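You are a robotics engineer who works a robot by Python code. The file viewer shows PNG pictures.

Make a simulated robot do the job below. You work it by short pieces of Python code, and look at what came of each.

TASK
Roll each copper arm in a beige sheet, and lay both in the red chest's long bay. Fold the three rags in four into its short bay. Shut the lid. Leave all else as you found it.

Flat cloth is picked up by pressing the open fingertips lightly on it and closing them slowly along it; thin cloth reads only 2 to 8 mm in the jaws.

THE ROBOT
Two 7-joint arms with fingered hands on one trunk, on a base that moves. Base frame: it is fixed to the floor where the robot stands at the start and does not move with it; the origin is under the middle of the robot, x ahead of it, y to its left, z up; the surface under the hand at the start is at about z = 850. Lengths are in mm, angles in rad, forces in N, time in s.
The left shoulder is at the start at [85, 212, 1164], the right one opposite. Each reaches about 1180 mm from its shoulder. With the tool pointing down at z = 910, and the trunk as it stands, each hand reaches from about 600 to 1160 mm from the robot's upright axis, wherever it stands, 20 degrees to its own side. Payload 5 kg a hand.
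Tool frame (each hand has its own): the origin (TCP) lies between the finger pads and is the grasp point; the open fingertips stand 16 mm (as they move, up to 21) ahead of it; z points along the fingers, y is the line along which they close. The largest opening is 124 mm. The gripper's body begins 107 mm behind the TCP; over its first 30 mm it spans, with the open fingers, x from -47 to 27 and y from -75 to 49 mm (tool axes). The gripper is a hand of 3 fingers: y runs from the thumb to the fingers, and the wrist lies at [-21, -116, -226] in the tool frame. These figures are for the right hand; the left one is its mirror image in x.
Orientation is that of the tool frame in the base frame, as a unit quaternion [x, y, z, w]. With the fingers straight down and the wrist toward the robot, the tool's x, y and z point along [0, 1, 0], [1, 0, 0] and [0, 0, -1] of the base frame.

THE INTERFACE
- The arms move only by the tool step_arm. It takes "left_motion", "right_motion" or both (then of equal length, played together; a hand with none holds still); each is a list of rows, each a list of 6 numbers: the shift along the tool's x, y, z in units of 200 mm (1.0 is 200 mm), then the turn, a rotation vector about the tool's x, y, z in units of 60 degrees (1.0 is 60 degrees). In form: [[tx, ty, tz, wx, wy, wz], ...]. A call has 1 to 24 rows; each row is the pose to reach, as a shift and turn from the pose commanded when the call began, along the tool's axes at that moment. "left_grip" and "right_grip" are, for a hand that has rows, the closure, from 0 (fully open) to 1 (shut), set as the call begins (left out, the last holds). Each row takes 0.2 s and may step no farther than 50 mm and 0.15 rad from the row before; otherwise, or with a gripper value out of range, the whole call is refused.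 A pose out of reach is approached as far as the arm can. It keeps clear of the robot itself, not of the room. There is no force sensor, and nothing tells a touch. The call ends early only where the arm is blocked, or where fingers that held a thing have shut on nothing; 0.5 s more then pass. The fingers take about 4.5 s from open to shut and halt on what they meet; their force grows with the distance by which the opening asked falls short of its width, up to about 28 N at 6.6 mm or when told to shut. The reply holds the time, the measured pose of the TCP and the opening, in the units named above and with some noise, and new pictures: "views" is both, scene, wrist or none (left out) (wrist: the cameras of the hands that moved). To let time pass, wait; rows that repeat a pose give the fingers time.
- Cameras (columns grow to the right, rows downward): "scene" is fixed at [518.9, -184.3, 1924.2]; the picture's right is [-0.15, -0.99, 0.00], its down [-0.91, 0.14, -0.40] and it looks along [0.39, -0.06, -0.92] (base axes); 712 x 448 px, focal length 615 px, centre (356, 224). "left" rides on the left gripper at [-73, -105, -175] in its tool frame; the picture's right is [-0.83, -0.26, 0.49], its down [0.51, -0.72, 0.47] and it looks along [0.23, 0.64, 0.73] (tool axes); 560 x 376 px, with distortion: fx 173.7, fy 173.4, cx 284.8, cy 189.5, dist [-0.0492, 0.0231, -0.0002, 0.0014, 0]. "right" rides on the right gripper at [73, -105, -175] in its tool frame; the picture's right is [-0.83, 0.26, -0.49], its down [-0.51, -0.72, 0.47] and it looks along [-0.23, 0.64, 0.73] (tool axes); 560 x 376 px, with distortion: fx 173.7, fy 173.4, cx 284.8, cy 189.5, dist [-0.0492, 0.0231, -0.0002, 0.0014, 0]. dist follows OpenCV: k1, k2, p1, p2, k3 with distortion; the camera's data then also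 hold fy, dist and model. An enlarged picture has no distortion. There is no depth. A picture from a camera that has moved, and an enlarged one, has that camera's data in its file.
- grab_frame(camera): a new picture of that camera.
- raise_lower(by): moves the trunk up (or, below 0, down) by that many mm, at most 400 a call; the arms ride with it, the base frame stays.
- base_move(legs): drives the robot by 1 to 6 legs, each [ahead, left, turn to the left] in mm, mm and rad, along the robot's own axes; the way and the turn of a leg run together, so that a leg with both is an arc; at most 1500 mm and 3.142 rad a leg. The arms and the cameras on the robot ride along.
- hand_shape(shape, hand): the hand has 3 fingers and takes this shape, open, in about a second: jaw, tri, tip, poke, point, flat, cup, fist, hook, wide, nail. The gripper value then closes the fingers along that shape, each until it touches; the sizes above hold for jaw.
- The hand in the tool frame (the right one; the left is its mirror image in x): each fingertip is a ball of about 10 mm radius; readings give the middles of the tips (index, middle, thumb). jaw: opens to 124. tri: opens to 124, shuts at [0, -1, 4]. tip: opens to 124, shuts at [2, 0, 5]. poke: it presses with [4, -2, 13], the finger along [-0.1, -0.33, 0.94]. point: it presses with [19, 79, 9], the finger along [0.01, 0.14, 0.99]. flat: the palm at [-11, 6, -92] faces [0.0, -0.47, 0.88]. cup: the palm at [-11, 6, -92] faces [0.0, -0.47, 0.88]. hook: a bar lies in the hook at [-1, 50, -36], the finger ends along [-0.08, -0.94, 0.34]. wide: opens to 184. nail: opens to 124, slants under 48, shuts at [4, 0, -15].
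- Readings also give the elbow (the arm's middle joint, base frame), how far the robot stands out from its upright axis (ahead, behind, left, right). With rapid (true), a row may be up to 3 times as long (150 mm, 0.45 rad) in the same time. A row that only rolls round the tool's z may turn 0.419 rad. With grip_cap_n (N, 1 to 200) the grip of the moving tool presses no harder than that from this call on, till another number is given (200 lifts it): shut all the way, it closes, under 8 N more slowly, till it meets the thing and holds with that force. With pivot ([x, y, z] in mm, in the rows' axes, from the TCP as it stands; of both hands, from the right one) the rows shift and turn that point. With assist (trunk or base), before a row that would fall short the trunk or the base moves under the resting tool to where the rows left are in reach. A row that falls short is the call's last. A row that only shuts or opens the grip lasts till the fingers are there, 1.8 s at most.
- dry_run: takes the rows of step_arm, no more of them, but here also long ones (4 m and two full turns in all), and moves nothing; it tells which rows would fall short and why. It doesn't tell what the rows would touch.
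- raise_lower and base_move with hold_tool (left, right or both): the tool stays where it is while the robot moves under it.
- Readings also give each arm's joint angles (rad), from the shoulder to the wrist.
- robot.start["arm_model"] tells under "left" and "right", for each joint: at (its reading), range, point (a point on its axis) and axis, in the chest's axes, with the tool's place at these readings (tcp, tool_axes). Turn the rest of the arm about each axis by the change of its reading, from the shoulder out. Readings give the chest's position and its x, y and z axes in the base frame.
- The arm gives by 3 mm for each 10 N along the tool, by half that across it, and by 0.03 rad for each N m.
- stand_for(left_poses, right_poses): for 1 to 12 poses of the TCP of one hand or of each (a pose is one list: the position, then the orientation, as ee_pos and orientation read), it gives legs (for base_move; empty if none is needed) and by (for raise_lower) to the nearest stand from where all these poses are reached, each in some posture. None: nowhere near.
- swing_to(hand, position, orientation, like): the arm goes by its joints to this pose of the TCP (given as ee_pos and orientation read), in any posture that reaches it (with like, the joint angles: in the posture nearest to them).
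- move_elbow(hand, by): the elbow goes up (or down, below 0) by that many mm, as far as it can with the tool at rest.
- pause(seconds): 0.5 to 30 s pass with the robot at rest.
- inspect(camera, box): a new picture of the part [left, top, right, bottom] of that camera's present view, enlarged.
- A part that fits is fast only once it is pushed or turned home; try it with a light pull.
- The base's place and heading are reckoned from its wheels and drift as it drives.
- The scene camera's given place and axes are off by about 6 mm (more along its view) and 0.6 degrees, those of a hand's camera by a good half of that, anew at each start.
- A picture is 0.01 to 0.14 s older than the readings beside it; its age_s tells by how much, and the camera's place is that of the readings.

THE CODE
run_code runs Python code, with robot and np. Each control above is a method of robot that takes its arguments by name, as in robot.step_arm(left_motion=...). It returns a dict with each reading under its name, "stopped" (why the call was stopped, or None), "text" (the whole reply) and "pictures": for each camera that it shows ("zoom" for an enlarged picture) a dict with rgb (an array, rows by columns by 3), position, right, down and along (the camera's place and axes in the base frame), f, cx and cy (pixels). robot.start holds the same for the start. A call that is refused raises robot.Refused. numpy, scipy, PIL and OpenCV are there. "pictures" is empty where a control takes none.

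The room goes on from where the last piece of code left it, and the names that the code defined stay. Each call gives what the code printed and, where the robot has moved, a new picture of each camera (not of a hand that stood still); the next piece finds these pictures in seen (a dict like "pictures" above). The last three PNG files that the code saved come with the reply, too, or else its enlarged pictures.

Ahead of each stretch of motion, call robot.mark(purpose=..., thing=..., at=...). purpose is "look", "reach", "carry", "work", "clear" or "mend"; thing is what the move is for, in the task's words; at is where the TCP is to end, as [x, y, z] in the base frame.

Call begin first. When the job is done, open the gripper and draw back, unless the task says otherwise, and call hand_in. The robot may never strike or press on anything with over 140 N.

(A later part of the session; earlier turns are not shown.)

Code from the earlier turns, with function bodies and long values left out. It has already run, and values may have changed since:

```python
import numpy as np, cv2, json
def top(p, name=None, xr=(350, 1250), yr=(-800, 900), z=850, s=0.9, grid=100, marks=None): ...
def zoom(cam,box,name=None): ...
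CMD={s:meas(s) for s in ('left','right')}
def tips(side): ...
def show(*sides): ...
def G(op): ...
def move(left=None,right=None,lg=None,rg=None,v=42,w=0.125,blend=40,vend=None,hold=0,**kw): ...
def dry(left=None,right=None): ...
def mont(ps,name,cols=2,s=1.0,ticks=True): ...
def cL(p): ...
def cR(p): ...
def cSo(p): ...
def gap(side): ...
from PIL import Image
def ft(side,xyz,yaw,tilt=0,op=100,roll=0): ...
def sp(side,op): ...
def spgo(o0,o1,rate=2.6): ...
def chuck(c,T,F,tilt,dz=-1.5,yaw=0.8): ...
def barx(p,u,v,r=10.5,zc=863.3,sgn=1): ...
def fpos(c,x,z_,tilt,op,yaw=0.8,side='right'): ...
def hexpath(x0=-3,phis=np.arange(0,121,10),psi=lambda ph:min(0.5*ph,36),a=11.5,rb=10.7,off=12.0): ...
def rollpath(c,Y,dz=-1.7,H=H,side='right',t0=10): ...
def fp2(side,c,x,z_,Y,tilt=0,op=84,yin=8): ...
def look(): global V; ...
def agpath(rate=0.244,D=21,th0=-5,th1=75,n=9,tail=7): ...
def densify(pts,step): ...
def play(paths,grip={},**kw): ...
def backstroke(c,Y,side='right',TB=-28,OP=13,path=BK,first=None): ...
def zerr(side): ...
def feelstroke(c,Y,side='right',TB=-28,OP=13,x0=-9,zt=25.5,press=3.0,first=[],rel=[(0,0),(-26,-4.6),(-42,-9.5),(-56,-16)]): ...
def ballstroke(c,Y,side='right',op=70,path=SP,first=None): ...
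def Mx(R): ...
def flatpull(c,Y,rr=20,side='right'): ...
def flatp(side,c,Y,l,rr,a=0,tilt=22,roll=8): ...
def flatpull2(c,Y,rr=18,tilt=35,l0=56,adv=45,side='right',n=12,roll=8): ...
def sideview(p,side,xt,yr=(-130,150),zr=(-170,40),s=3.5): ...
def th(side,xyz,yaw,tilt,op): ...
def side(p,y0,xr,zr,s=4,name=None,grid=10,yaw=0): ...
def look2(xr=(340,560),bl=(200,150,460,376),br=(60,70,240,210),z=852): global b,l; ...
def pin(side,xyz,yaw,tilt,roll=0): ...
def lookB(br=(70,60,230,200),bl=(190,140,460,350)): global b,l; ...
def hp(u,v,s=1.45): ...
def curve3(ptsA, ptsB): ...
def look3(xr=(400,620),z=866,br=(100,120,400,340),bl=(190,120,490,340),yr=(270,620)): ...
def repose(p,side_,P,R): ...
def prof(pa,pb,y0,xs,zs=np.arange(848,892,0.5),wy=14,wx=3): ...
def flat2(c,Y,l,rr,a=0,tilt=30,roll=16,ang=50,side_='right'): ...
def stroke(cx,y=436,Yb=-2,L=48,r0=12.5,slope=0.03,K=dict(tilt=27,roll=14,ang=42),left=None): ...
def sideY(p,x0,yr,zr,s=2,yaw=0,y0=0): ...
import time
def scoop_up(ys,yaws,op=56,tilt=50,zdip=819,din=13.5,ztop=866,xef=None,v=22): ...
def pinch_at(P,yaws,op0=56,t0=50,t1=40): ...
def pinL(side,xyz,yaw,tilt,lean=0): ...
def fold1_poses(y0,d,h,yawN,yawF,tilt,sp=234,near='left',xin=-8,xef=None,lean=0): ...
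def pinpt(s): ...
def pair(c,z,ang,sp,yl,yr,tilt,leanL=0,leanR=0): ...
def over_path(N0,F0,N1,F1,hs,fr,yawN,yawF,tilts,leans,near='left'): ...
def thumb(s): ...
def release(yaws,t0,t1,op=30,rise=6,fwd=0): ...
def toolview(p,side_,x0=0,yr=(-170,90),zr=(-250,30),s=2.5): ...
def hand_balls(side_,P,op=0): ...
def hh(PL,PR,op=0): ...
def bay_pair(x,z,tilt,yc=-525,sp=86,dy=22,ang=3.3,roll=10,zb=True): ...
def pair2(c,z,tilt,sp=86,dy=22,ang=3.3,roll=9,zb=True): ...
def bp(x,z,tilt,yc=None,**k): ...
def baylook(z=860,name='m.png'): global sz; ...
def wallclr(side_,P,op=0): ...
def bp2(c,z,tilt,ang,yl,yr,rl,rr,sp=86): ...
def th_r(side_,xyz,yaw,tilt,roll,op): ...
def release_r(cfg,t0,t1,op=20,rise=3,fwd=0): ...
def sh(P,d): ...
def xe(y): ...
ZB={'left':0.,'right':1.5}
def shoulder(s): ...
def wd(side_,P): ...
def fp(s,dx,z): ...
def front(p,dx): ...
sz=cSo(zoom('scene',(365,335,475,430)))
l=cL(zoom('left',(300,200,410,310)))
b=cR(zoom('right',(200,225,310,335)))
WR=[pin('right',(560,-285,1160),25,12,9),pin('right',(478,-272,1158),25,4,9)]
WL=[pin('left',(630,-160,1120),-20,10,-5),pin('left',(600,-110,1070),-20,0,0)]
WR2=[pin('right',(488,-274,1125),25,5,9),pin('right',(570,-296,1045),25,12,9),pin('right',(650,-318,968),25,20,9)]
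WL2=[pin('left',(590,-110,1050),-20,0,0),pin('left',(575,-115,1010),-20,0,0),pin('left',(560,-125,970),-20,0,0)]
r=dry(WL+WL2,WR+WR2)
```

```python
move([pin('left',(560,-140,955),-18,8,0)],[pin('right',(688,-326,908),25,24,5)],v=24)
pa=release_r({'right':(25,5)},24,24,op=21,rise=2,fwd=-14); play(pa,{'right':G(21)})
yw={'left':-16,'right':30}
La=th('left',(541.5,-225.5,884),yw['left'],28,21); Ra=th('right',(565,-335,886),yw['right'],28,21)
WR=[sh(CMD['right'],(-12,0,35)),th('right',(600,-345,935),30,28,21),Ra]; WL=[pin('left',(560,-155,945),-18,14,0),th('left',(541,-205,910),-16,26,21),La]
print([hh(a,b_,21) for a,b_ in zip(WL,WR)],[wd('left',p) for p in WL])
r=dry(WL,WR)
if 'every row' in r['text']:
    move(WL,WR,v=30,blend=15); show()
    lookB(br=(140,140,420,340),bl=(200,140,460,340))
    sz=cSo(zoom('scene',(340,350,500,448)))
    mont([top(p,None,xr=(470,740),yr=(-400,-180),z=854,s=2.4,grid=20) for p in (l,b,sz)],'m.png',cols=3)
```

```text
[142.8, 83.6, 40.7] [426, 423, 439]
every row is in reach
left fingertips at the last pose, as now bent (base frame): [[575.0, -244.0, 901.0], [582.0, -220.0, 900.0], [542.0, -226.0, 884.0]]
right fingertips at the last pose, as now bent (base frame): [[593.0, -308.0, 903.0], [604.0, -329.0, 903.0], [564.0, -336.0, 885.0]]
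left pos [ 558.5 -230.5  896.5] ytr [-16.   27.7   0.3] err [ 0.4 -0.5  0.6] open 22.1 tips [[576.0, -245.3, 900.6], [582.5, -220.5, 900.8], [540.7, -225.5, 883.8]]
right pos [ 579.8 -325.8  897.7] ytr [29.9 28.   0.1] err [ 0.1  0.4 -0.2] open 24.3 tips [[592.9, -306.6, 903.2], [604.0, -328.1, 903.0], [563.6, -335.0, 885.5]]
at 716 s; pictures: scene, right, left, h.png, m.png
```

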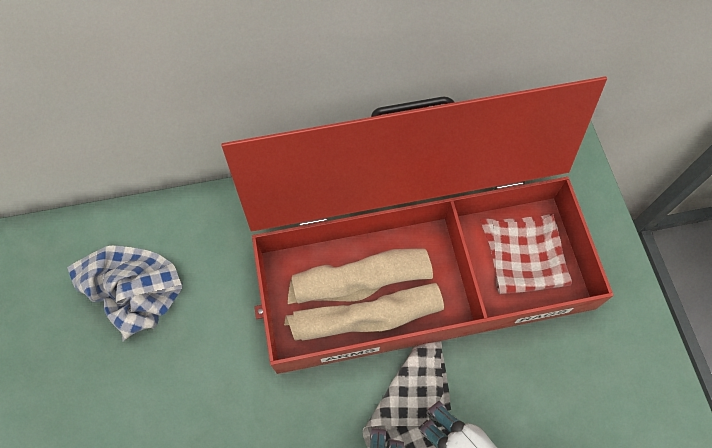

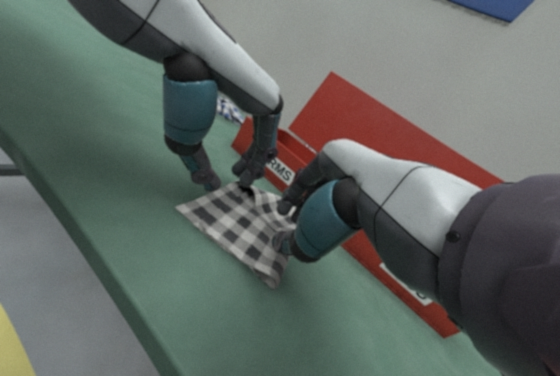

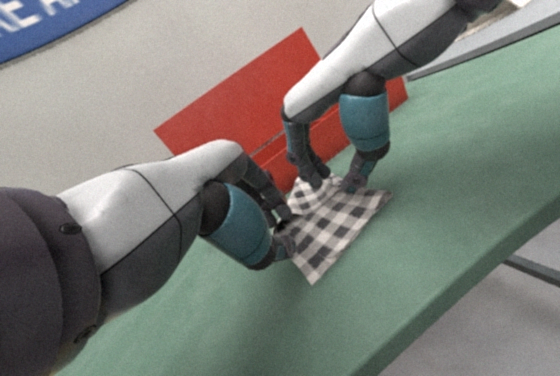

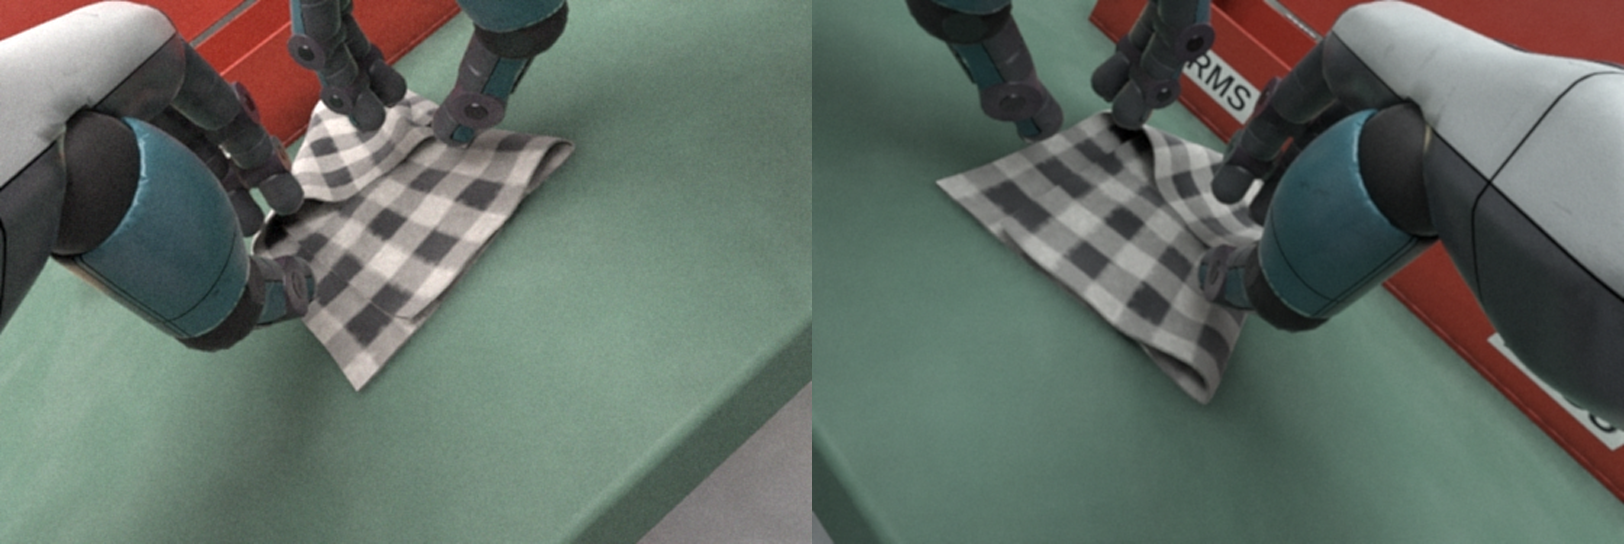

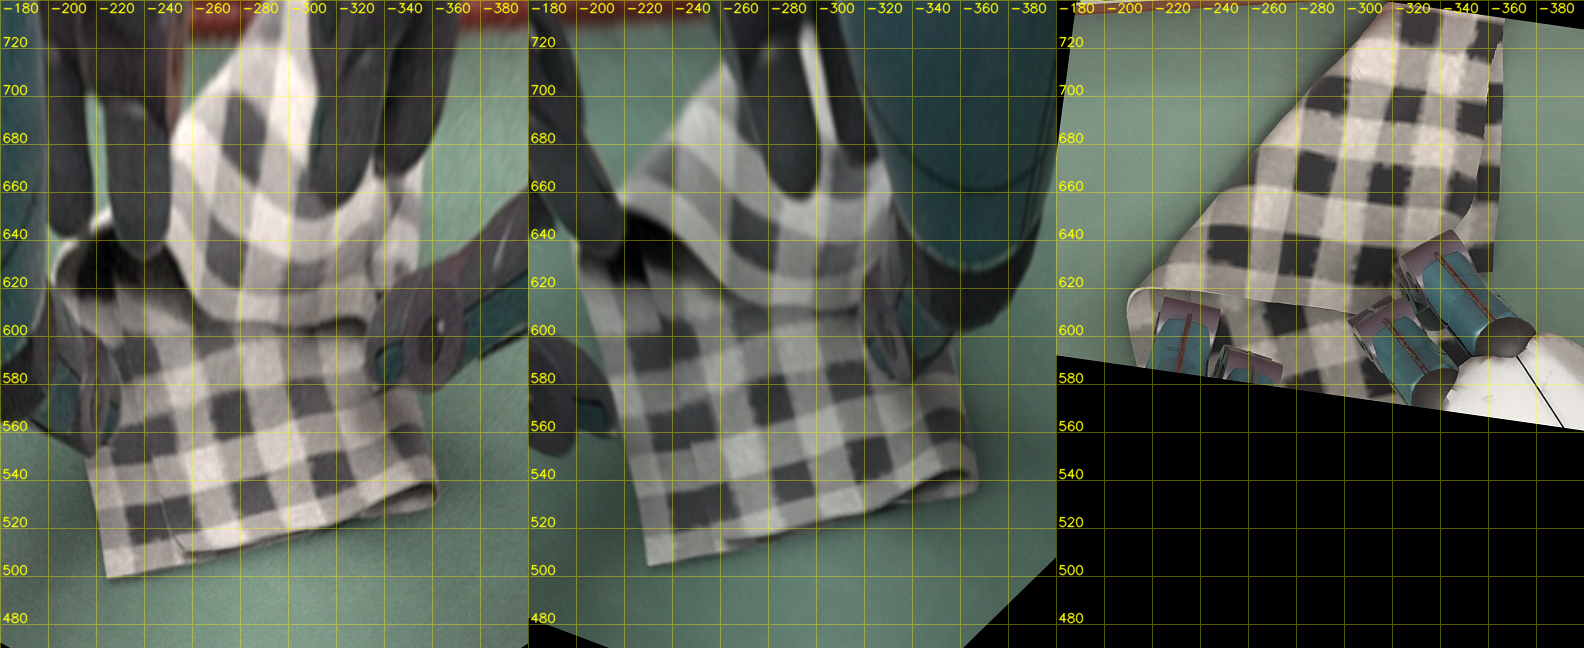

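```python
robot.mark(purpose='mend',thing='black rag',at=[577,-309,876])
Lb=th('left',(541.5,-225,860.6),yw['left'],28,21); Rb=th('right',(565,-335,863.6),yw['right'],28,24)
move([Lb],[Rb],v=18); print(zerr('left'),zerr('right'),tips('left')[2],tips('right')[2])
Rc=th('right',(561.5,-317,863.6),yw['right'],28,24); print(hh(Lb,Rc,23))
move(None,[Rc],v=7); print(zerr('left'),zerr('right'),tips('left')[2],tips('right')[2])
lookB(br=(160,160,340,300),bl=(240,160,420,300))
mont([top(p,None,xr=(470,660),yr=(-400,-180),z=854,s=3,grid=20) for p in (l,b)],'m.png',cols=2)
```

```text
1.7798527306148344 1.7106246307363335 [ 542.655 -225.513  862.675] [ 566.248 -334.393  866.238]
22.2
2.1798527306149253 2.410624630736379 [ 541.657 -225.259  862.411] [ 561.719 -317.793  866.57 ]
at 719 s; pictures: scene, right, left, h.png, m.png
```

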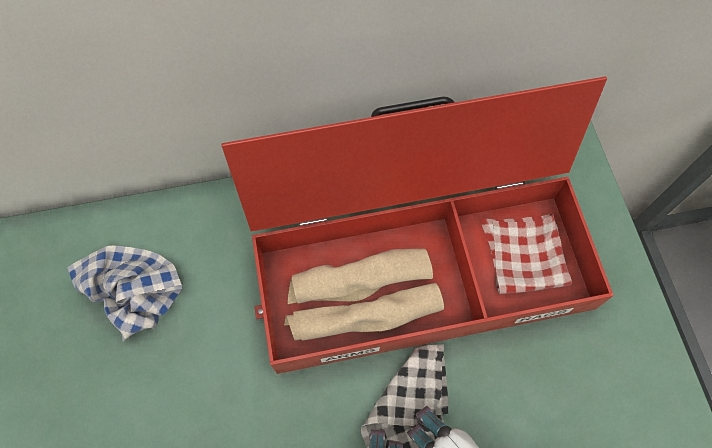

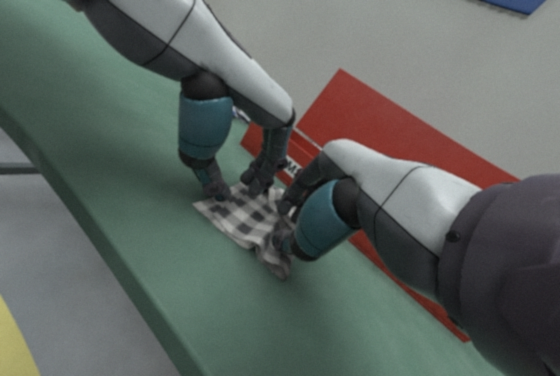

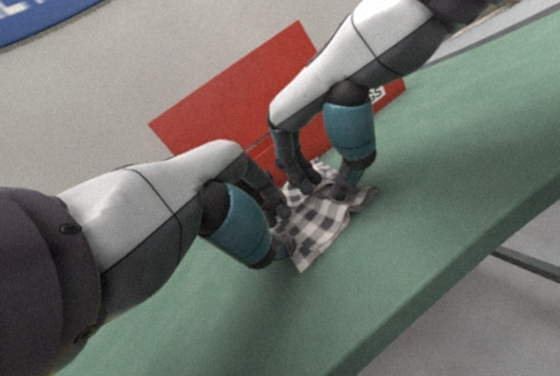

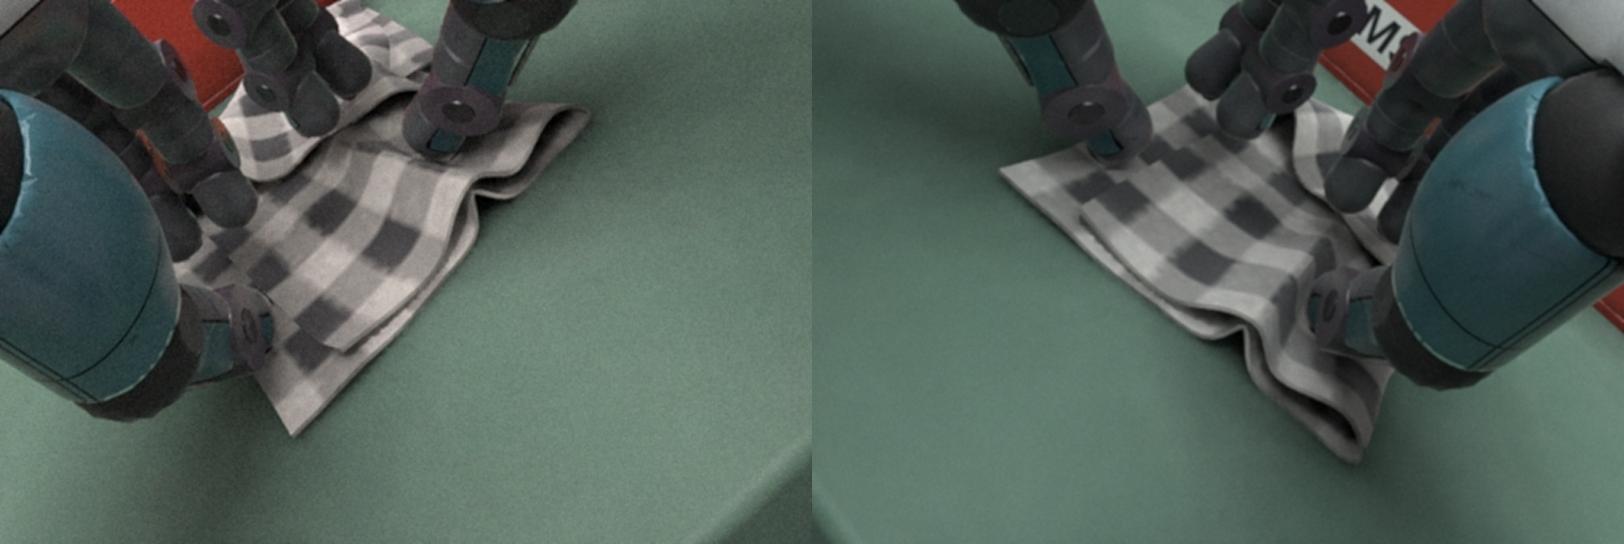

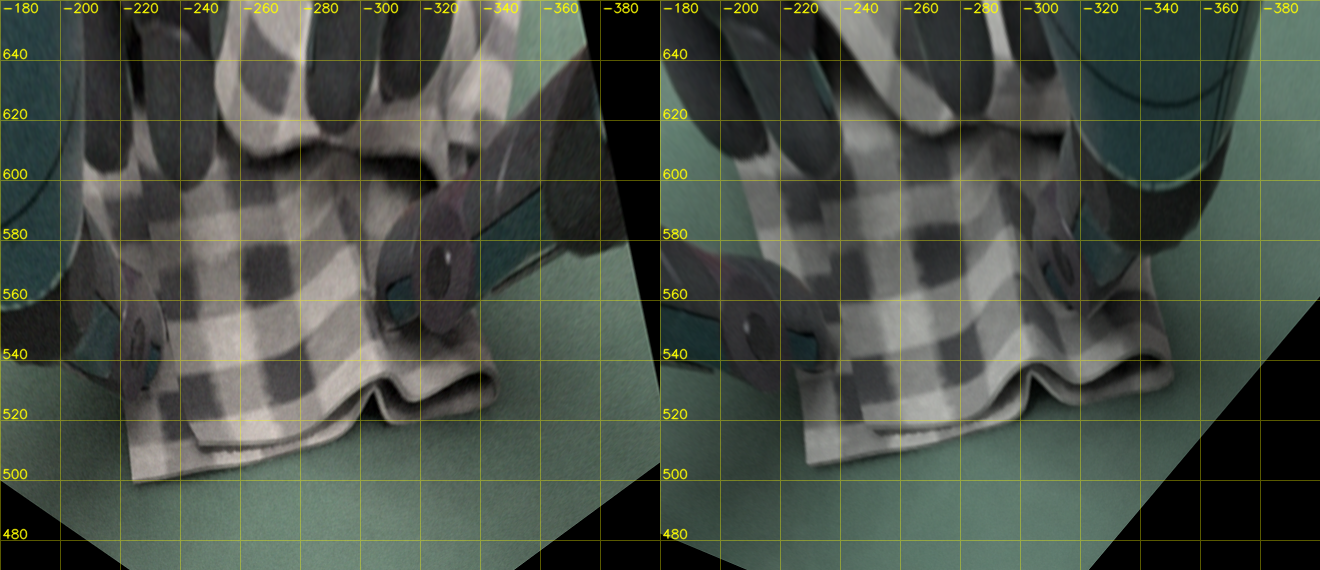

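```python
robot.mark(purpose='mend',thing='black rag',at=[467,-236,873])
WL=[th('left',(505,-227,860.8),-18,28,21),th('left',(450,-231,860.8),-20,28,21)]
WR=[th('right',(519,-338,864.0),28,28,24),th('right',(456,-343,864.0),24,28,24)]
print([wd('left',p) for p in WL],[wd('right',p) for p in WR])
r=dry(WL,WR)
if 'every row' in r['text']:
    move(WL,WR,v=20,blend=15); print(zerr('left'),zerr('right'),tips('left')[2],tips('right')[2])
    lookB(br=(160,160,340,320),bl=(240,160,420,320))
    mont([top(p,None,xr=(380,570),yr=(-400,-180),z=854,s=3,grid=20) for p in (l,b)],'m.png',cols=2)
```

```text
[426, 388] [455, 403]
every row is in reach
left fingertips at the last pose, as now bent (base frame): [[483.0, -252.0, 877.0], [491.0, -228.0, 877.0], [450.0, -231.0, 861.0]]
right fingertips at the last pose, as now bent (base frame): [[488.0, -319.0, 882.0], [497.0, -341.0, 882.0], [457.0, -343.0, 864.0]]
1.9798527306149936 2.410624630736379 [ 449.674 -230.678  862.225] [ 456.322 -344.223  865.44 ]
at 721 s; pictures: scene, right, left, h.png, m.png
```

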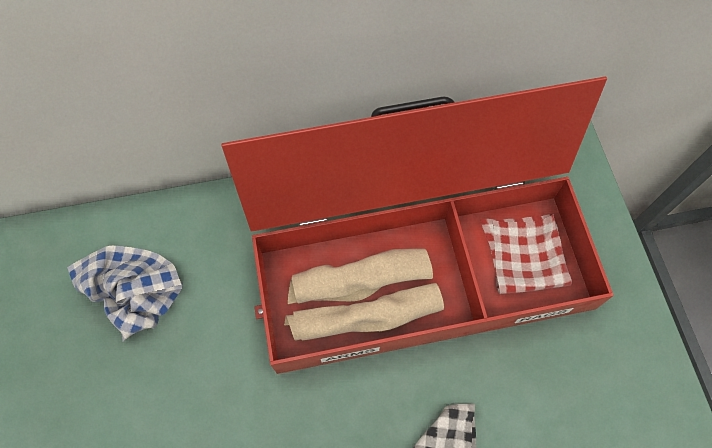

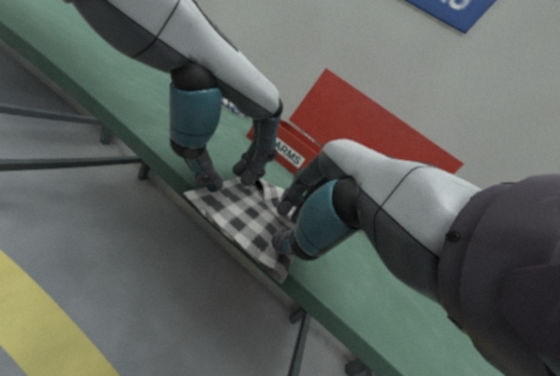

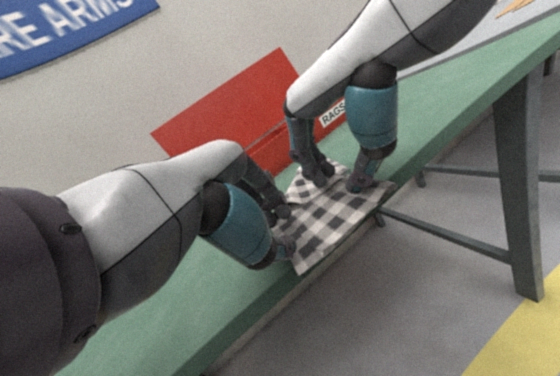

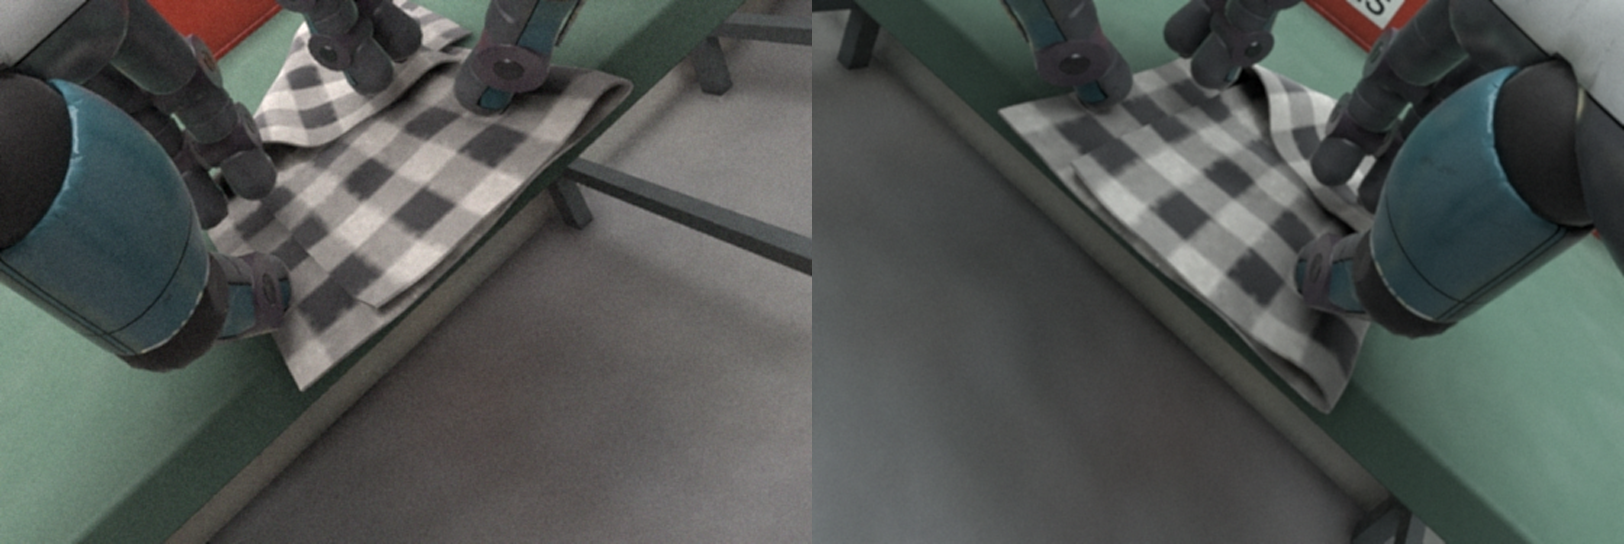

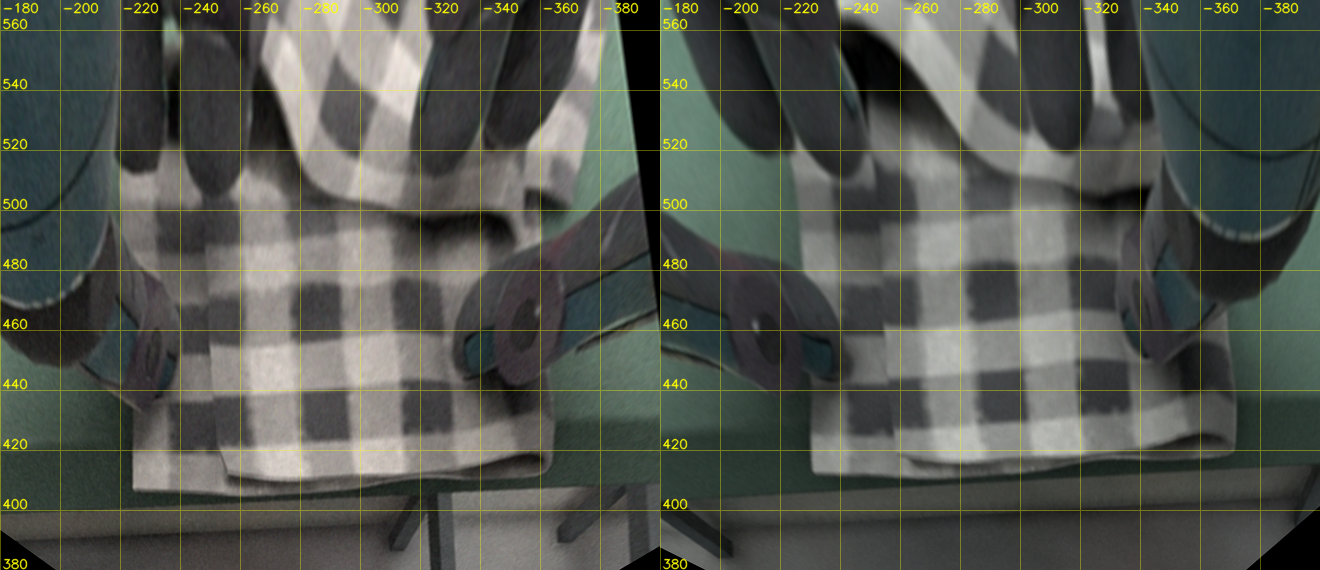

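```python
ys={'left':-264,'right':-355}; yw={'left':-22,'right':24}
WL=[th('left',(449,-234,877),-20,33,30),th('left',(412,-255,880),-22,48,48),th('left',(xe(-264)-45,-264,856),-22,52,52)]
WR=[th('right',(455,-345,880),24,33,30),th('right',(418,-356,882),24,48,48),th('right',(xe(-355)-45,-355,858),24,52,52)]
for s,W_ in (('left',WL),('right',WR)):
    y=ys[s]; x=xe(y); z=ZB[s]
    W_+=[th(s,(x-40,y,823+z),yw[s],52,52),th(s,(x-12.5,y,818+z),yw[s],52,52),th(s,(x-12.5,y,865+z),yw[s],52,52)]
print([wd('left',p) for p in WL],[wd('right',p) for p in WR],[hh(a,b_,52) for a,b_ in zip(WL,WR)])
r=dry(WL,WR)
if 'every row' in r['text']:
    robot.mark(purpose='reach',thing='black rag',at=[431,-267,874])
    move(WL[:4],WR[:4],lg=G(52),rg=G(52),v=26,blend=10,vend=0.5); show()
    l=cL(zoom('left',(235,160,365,260))); b=cR(zoom('right',(195,150,325,250)))
    def front(p,dx,yc=-300): return sideY(p,xe(yc)+dx,(yc-90,yc+90),(805,880),s=4.4,yaw=3.15,y0=yc)
    mont([front(l,-16),front(b,-16)],'m.png'); mont([l,b],'h.png',s=1.45)
```

```text
[380, 382, 404, 436, 452, 412] [393, 387, 406, 438, 455, 415] [34.7, 27.6, 19.4, 19.4, 19.4, 19.4]
every row is in reach
left fingertips at the last pose, as now bent (base frame): [[455.0, -286.0, 907.0], [465.0, -263.0, 907.0], [432.0, -267.0, 876.0]]
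right fingertips at the last pose, as now bent (base frame): [[458.0, -332.0, 910.0], [468.0, -354.0, 909.0], [438.0, -352.0, 877.0]]
left pos [ 416.3 -272.1  853.3] ytr [-22.2  51.9   0.3] err [ 0.9 -0.8  0.5] open 51.3 tips [[436.5, -289.8, 877.3], [447.6, -266.7, 877.7], [397.5, -264.6, 822.7]]
right pos [ 419.6 -346.3  854.5] ytr [24.2 51.9  0.1] err [-0.1 -0.2  0.2] open 52.1 tips [[440.5, -326.6, 878.5], [450.1, -348.3, 879.0], [400.9, -355.3, 823.2]]
at 723 s; pictures: scene, right, left, m.png, h.png
```

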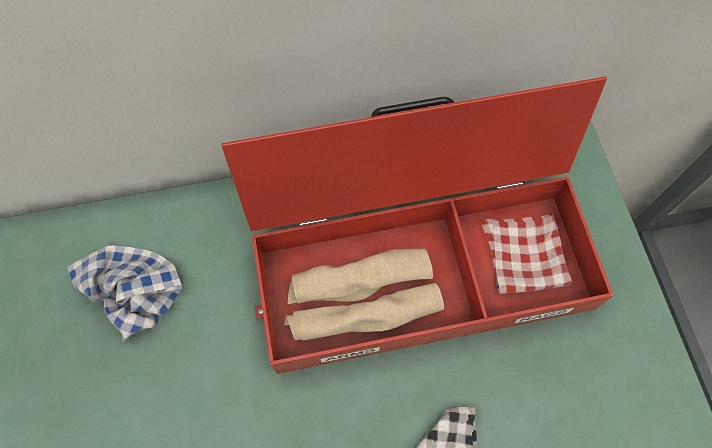

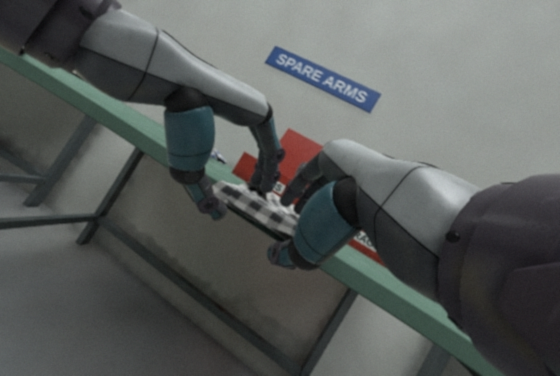

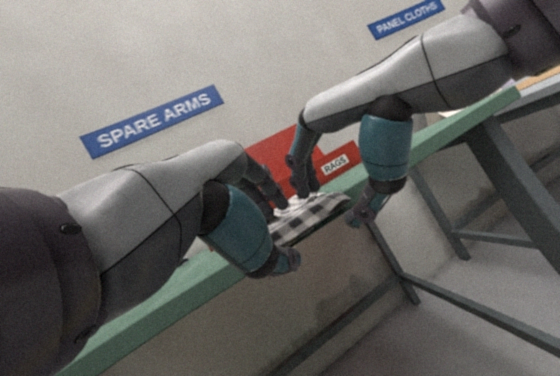

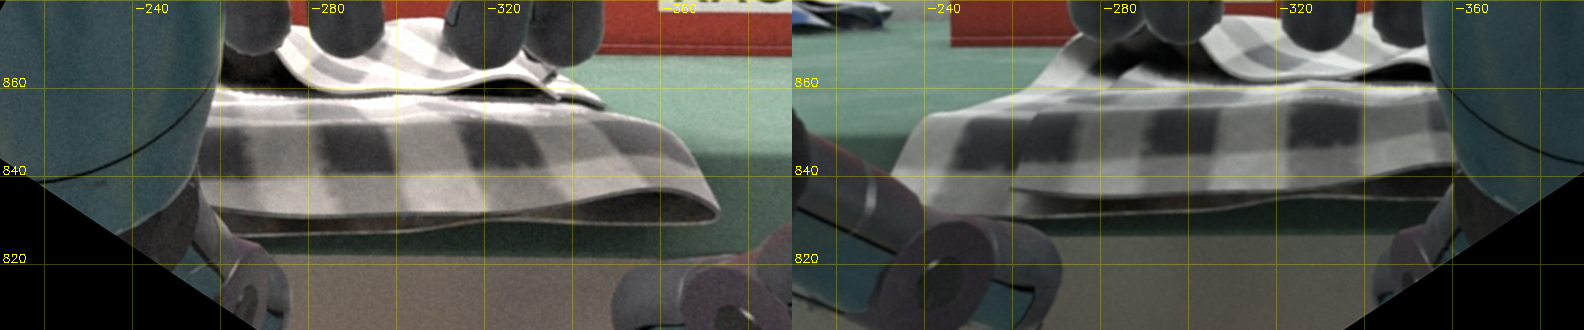

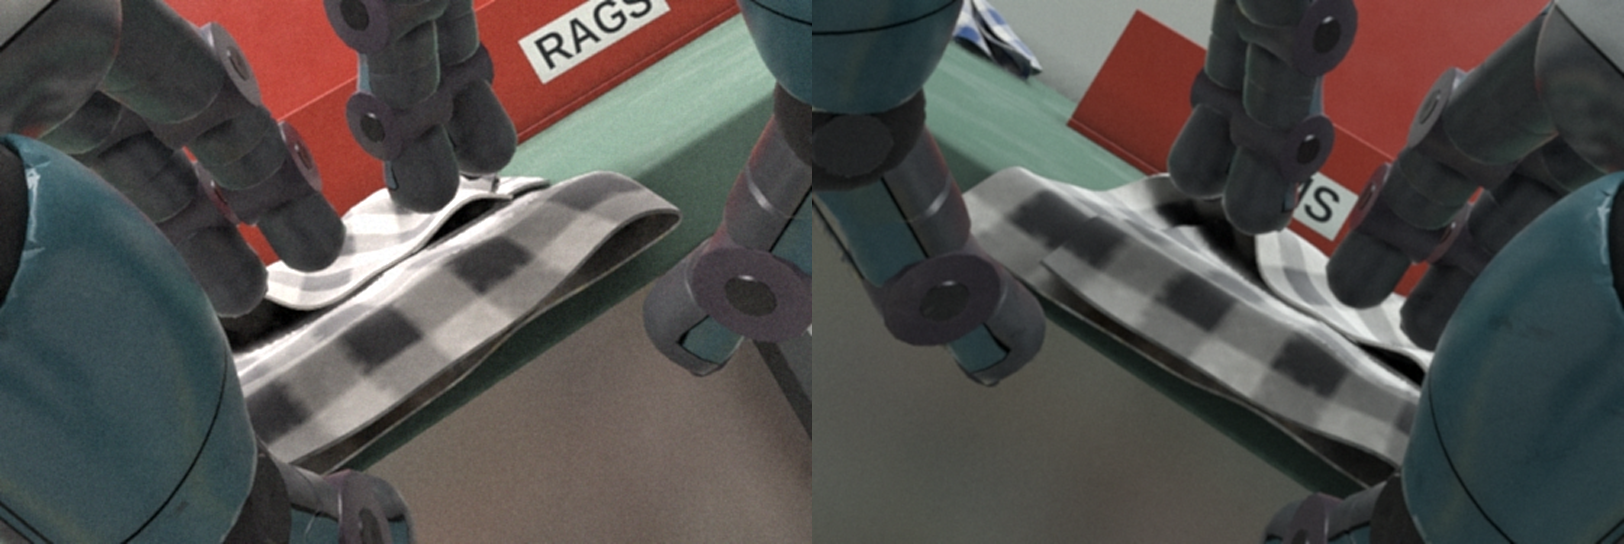

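```python
opx={'left':52,'right':52}
def fp(s,dx,z): 
    y={'left':-278,'right':-338}[s]; return ft(s,(xe(y)+dx,y,z),yw[s],52,opx[s])
move([fp('left',15,868),fp('left',16,860.8),fp('left',24.5,860.8)],[fp('right',15,870),fp('right',16,862.8),fp('right',23.5,862.8)],v=9,blend=1.5)
show(); print(zerr('left'),zerr('right'))
l=cL(zoom('left',(235,160,365,260))); b=cR(zoom('right',(195,150,325,250)))
mont([front(l,-16),front(b,-16)],'m.png'); mont([l,b],'h.png',s=1.45)
```

```text
left pos [ 436.1 -272.   836.2] ytr [-22.2  51.8   0.4] err [ 0.7 -0.2  0.3] open 51.3 tips [[456.3, -289.7, 860.2], [467.4, -266.7, 860.5], [417.3, -264.5, 805.6]]
right pos [ 438.  -346.1  838. ] ytr [24.2 51.9  0.1] err [-0.3 -0.1  0.2] open 52.4 tips [[458.9, -326.4, 862.0], [468.5, -348.1, 862.5], [419.3, -355.1, 806.7]]
0.2748695509491199 0.15188598870633996
at 724 s; pictures: scene, right, left, m.png, h.png
```

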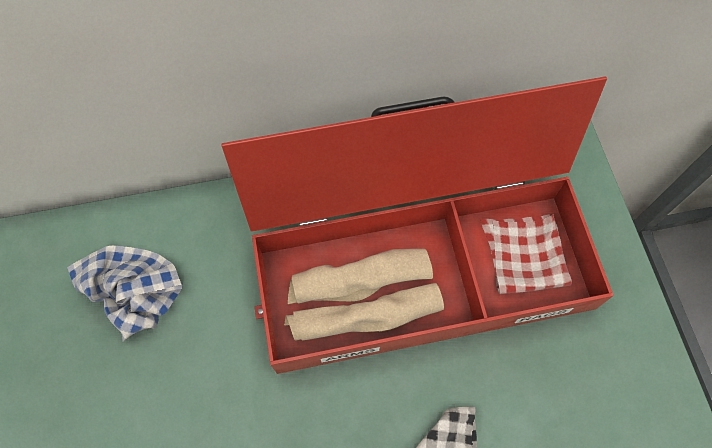

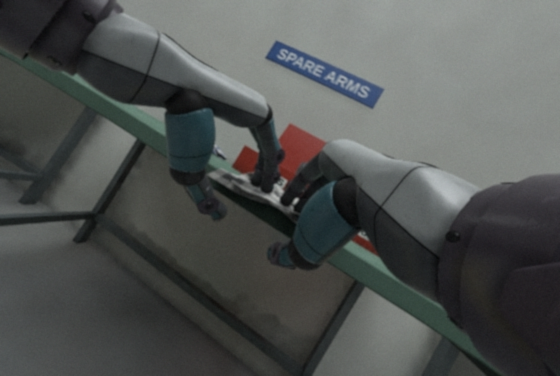

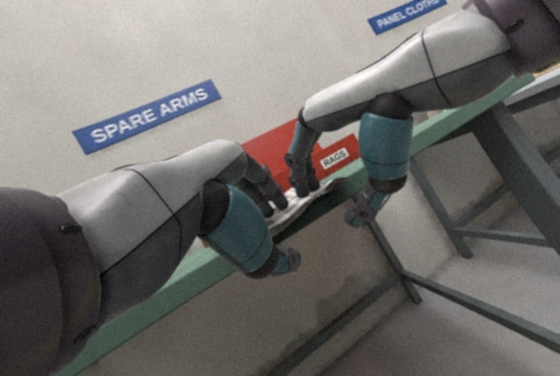

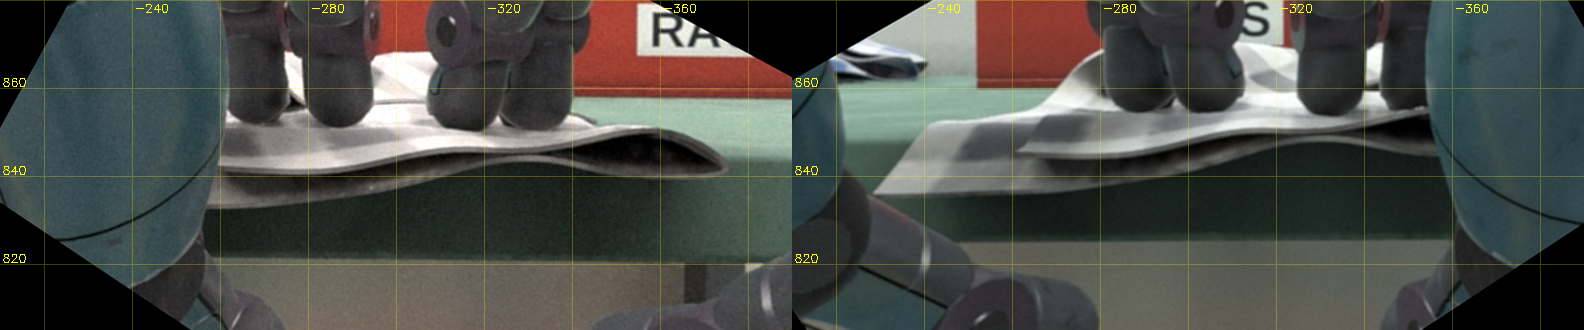

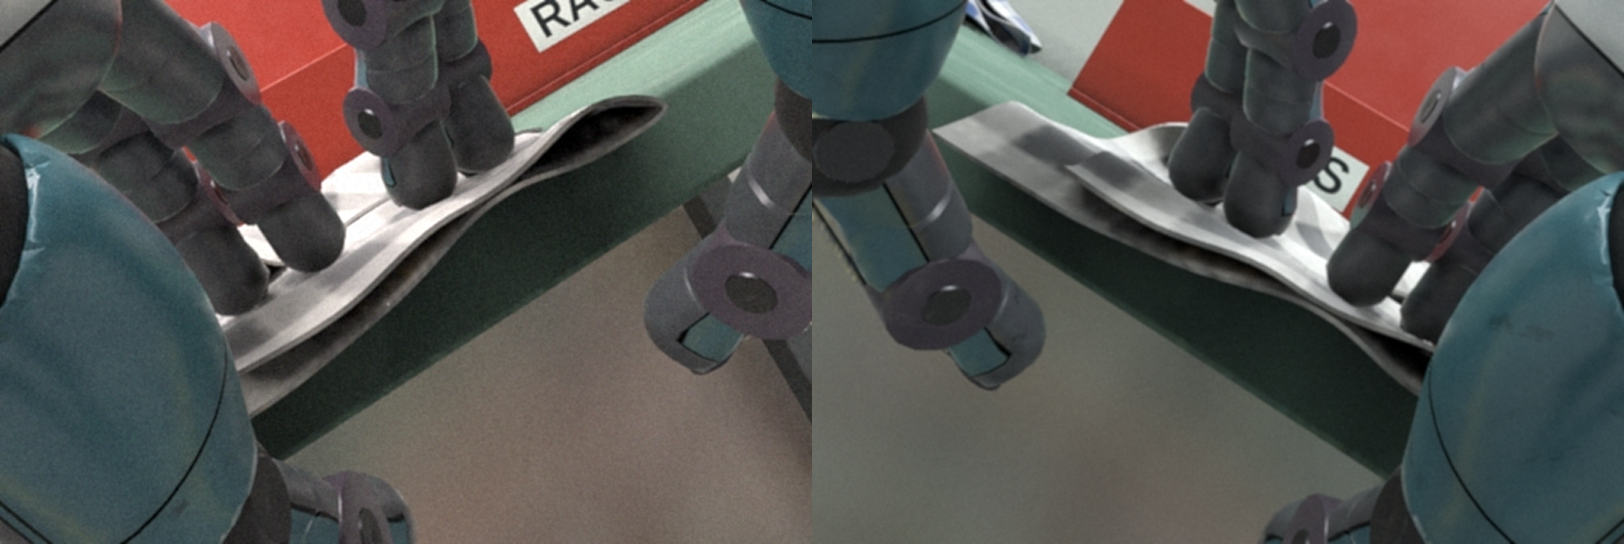

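```python
ys={'left':-266,'right':-355}
wp={s:[th(s,(xe(ys[s])-19,ys[s],812+ZB[s]),yw[s],52,52),th(s,(xe(ys[s])-11.5,ys[s],820+ZB[s]),yw[s],52,52),th(s,(xe(ys[s])-11.5,ys[s],862+ZB[s]),yw[s],52,52)] for s in ys}
move(wp['left'],wp['right'],v=18,blend=4)
show(); lookB(br=(190,160,330,280),bl=(235,160,375,280))
```

```text
left pos [ 444.2 -273.8  892. ] ytr [-22.1  51.8   0.3] err [ 0.2 -0.5  0.2] open 51.3 tips [[464.5, -291.5, 916.0], [475.5, -268.4, 916.3], [425.3, -266.3, 861.4]]
right pos [ 448.2 -346.1  892.9] ytr [24.1 51.7  0.1] err [-0.   0.  -0.4] open 52.4 tips [[469.2, -326.4, 916.8], [478.8, -348.2, 917.3], [429.5, -355.1, 861.7]]
at 726 s; pictures: scene, right, left, h.png
```

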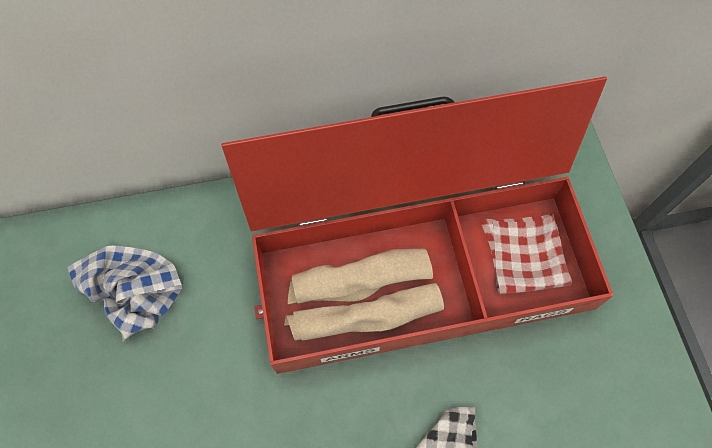

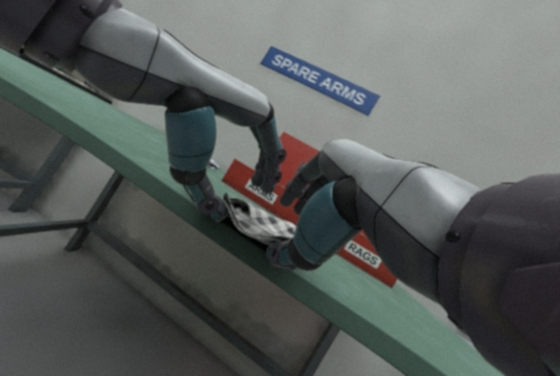

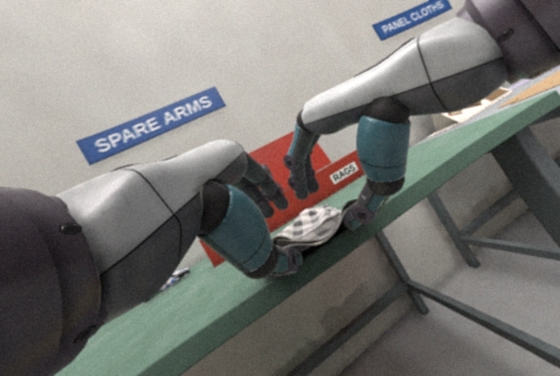

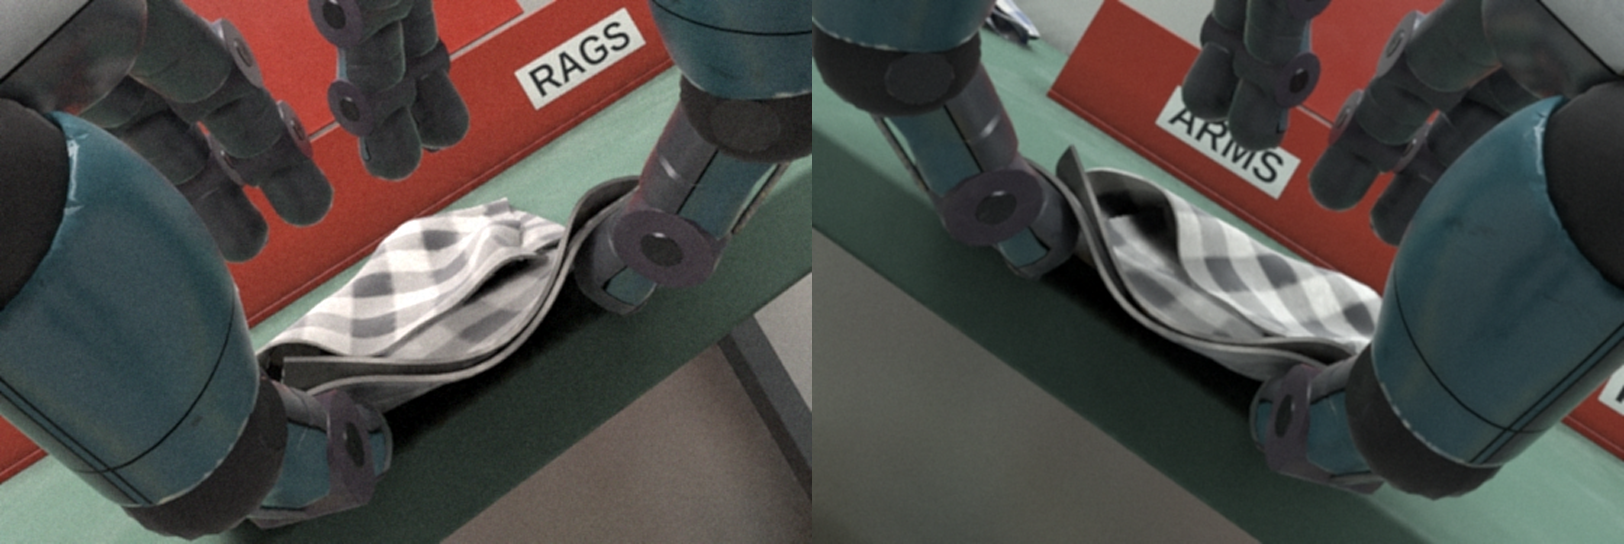

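```python
P={s:(xe(ys[s])-9.5,ys[s],863.5+ZB[s]) for s in ys}
n=12
pa={s:[th(s,P[s],yw[s],52+(31-52)*min(1,(k+1)/8),max(0,52-27.5*0.2*(k+1))) for k in range(n)] for s in P}
print([wd('left',p) for p in pa['left']][::3],[hh(a,b_,max(0,52-5.5*(k+1))) for k,(a,b_) in enumerate(zip(pa['left'],pa['right']))][::2])
r=dry(pa['left'],pa['right'])
if 'every row' in r['text']:
    play(pa,{'left':1.0,'right':1.0})
    show(); print(gap('left'),gap('right'),np.linalg.norm(pinpt('left')-pinpt('right'))); lookB(br=(190,160,330,280),bl=(235,160,375,280))
```

```text
[410, 395, 382, 378] [18.3, 21.4, 24.5, 26.3, 30.7, 32.1]
every row is in reach
left fingertips at the last pose, as now bent (base frame): [[461.0, -289.0, 884.0], [471.0, -266.0, 885.0], [406.0, -258.0, 850.0]]
right fingertips at the last pose, as now bent (base frame): [[465.0, -330.0, 886.0], [475.0, -352.0, 886.0], [411.0, -365.0, 851.0]]
left pos [ 434.2 -268.7  871. ] ytr [-21.9  31.3  -0. ] err [ 0.7 -0.1 -0.1] open 0.0 tips [[441.5, -280.7, 869.7], [445.7, -257.3, 868.6], [430.7, -265.1, 864.2]]
right pos [ 438.6 -351.7  872.5] ytr [24.  30.9 -0. ] err [ 0.4  0.2 -0.1] open 0.0 tips [[444.3, -337.7, 871.4], [446.6, -366.3, 869.1], [433.0, -352.4, 864.4]]
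[19.7 17.5] [19.9 20.1] 81.25108158522723
at 730 s; pictures: scene, right, left, h.png
```

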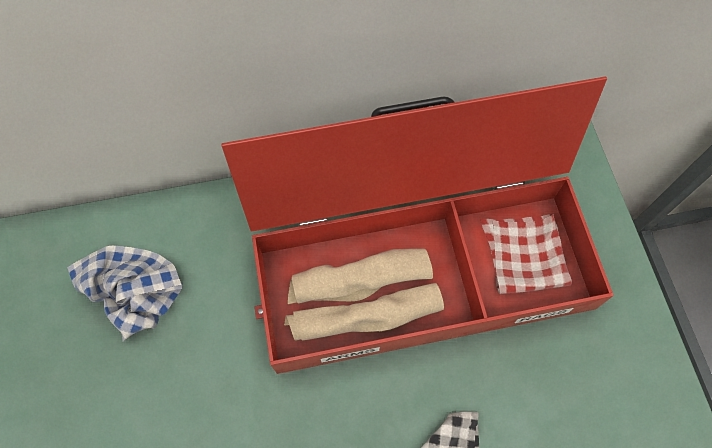

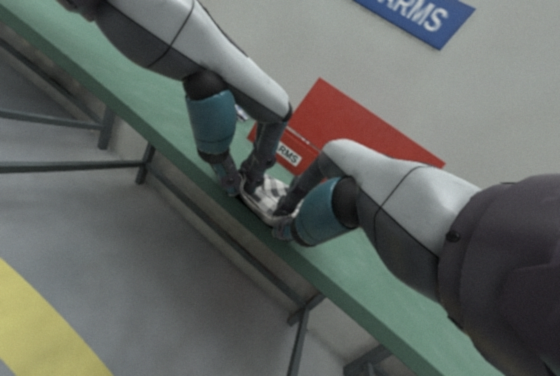

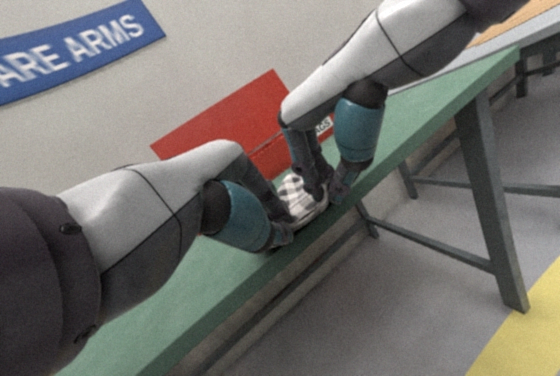

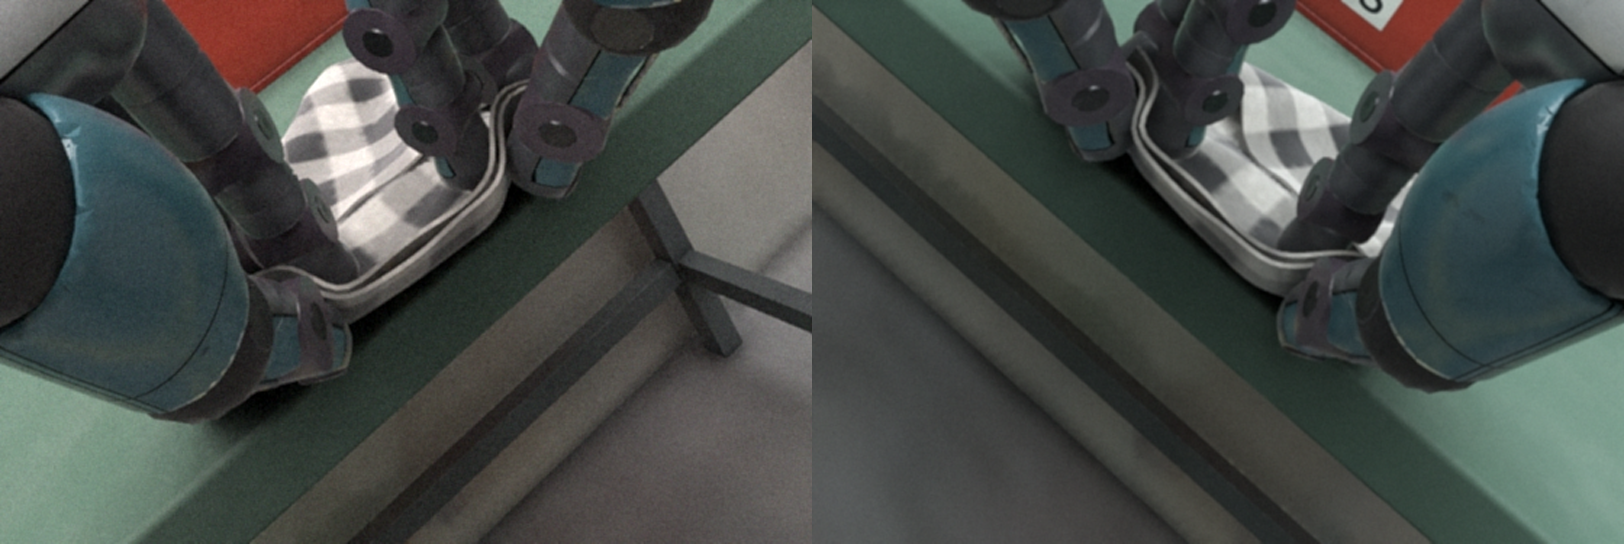

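```python
SP2=80
K=[pair2((492,-308),920,28,sp=SP2,dy=23,ang=2,roll=3),pair2((590,-312),1045,22,sp=SP2,roll=7),pair2((650,-318),1150,20,sp=SP2)]
print([wd('left',k[0]) for k in K],[wd('right',k[1]) for k in K],[hh(*k) for k in K])
r=dry([k[0] for k in K],[k[1] for k in K])
if 'every row' in r['text']:
    robot.mark(purpose='carry',thing='black rag',at=[925,-490,1160])
    move([k[0] for k in K],[k[1] for k in K],v=28,vend=0.5)
    show(); time.sleep(1); lookB(br=(160,150,400,340),bl=(200,150,440,340))
```

```text
[378, 424, 484] [387, 442, 503] [33.4, 35.8, 37.4]
every row is in reach
left fingertips at the last pose, as now bent (base frame): [[653.0, -289.0, 1153.0], [657.0, -266.0, 1150.0], [641.0, -275.0, 1149.0]]
right fingertips at the last pose, as now bent (base frame): [[656.0, -345.0, 1155.0], [659.0, -375.0, 1150.0], [644.0, -360.0, 1149.0]]
left pos [ 646.8 -277.4 1155.1] ytr [-18.8  20.2  -8.7] err [ 0.5 -0.7 -0.1] open 0.0 tips [[654.2, -289.2, 1153.0], [656.9, -265.9, 1149.3], [641.7, -274.5, 1149.1]]
right pos [ 651.7 -359.4 1156.8] ytr [25.2 19.9  9. ] err [0.6 0.  0.1] open 0.0 tips [[656.1, -344.1, 1155.2], [658.7, -374.5, 1150.4], [644.6, -360.3, 1149.5]]
at 738 s; pictures: scene, right, left, h.png
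```

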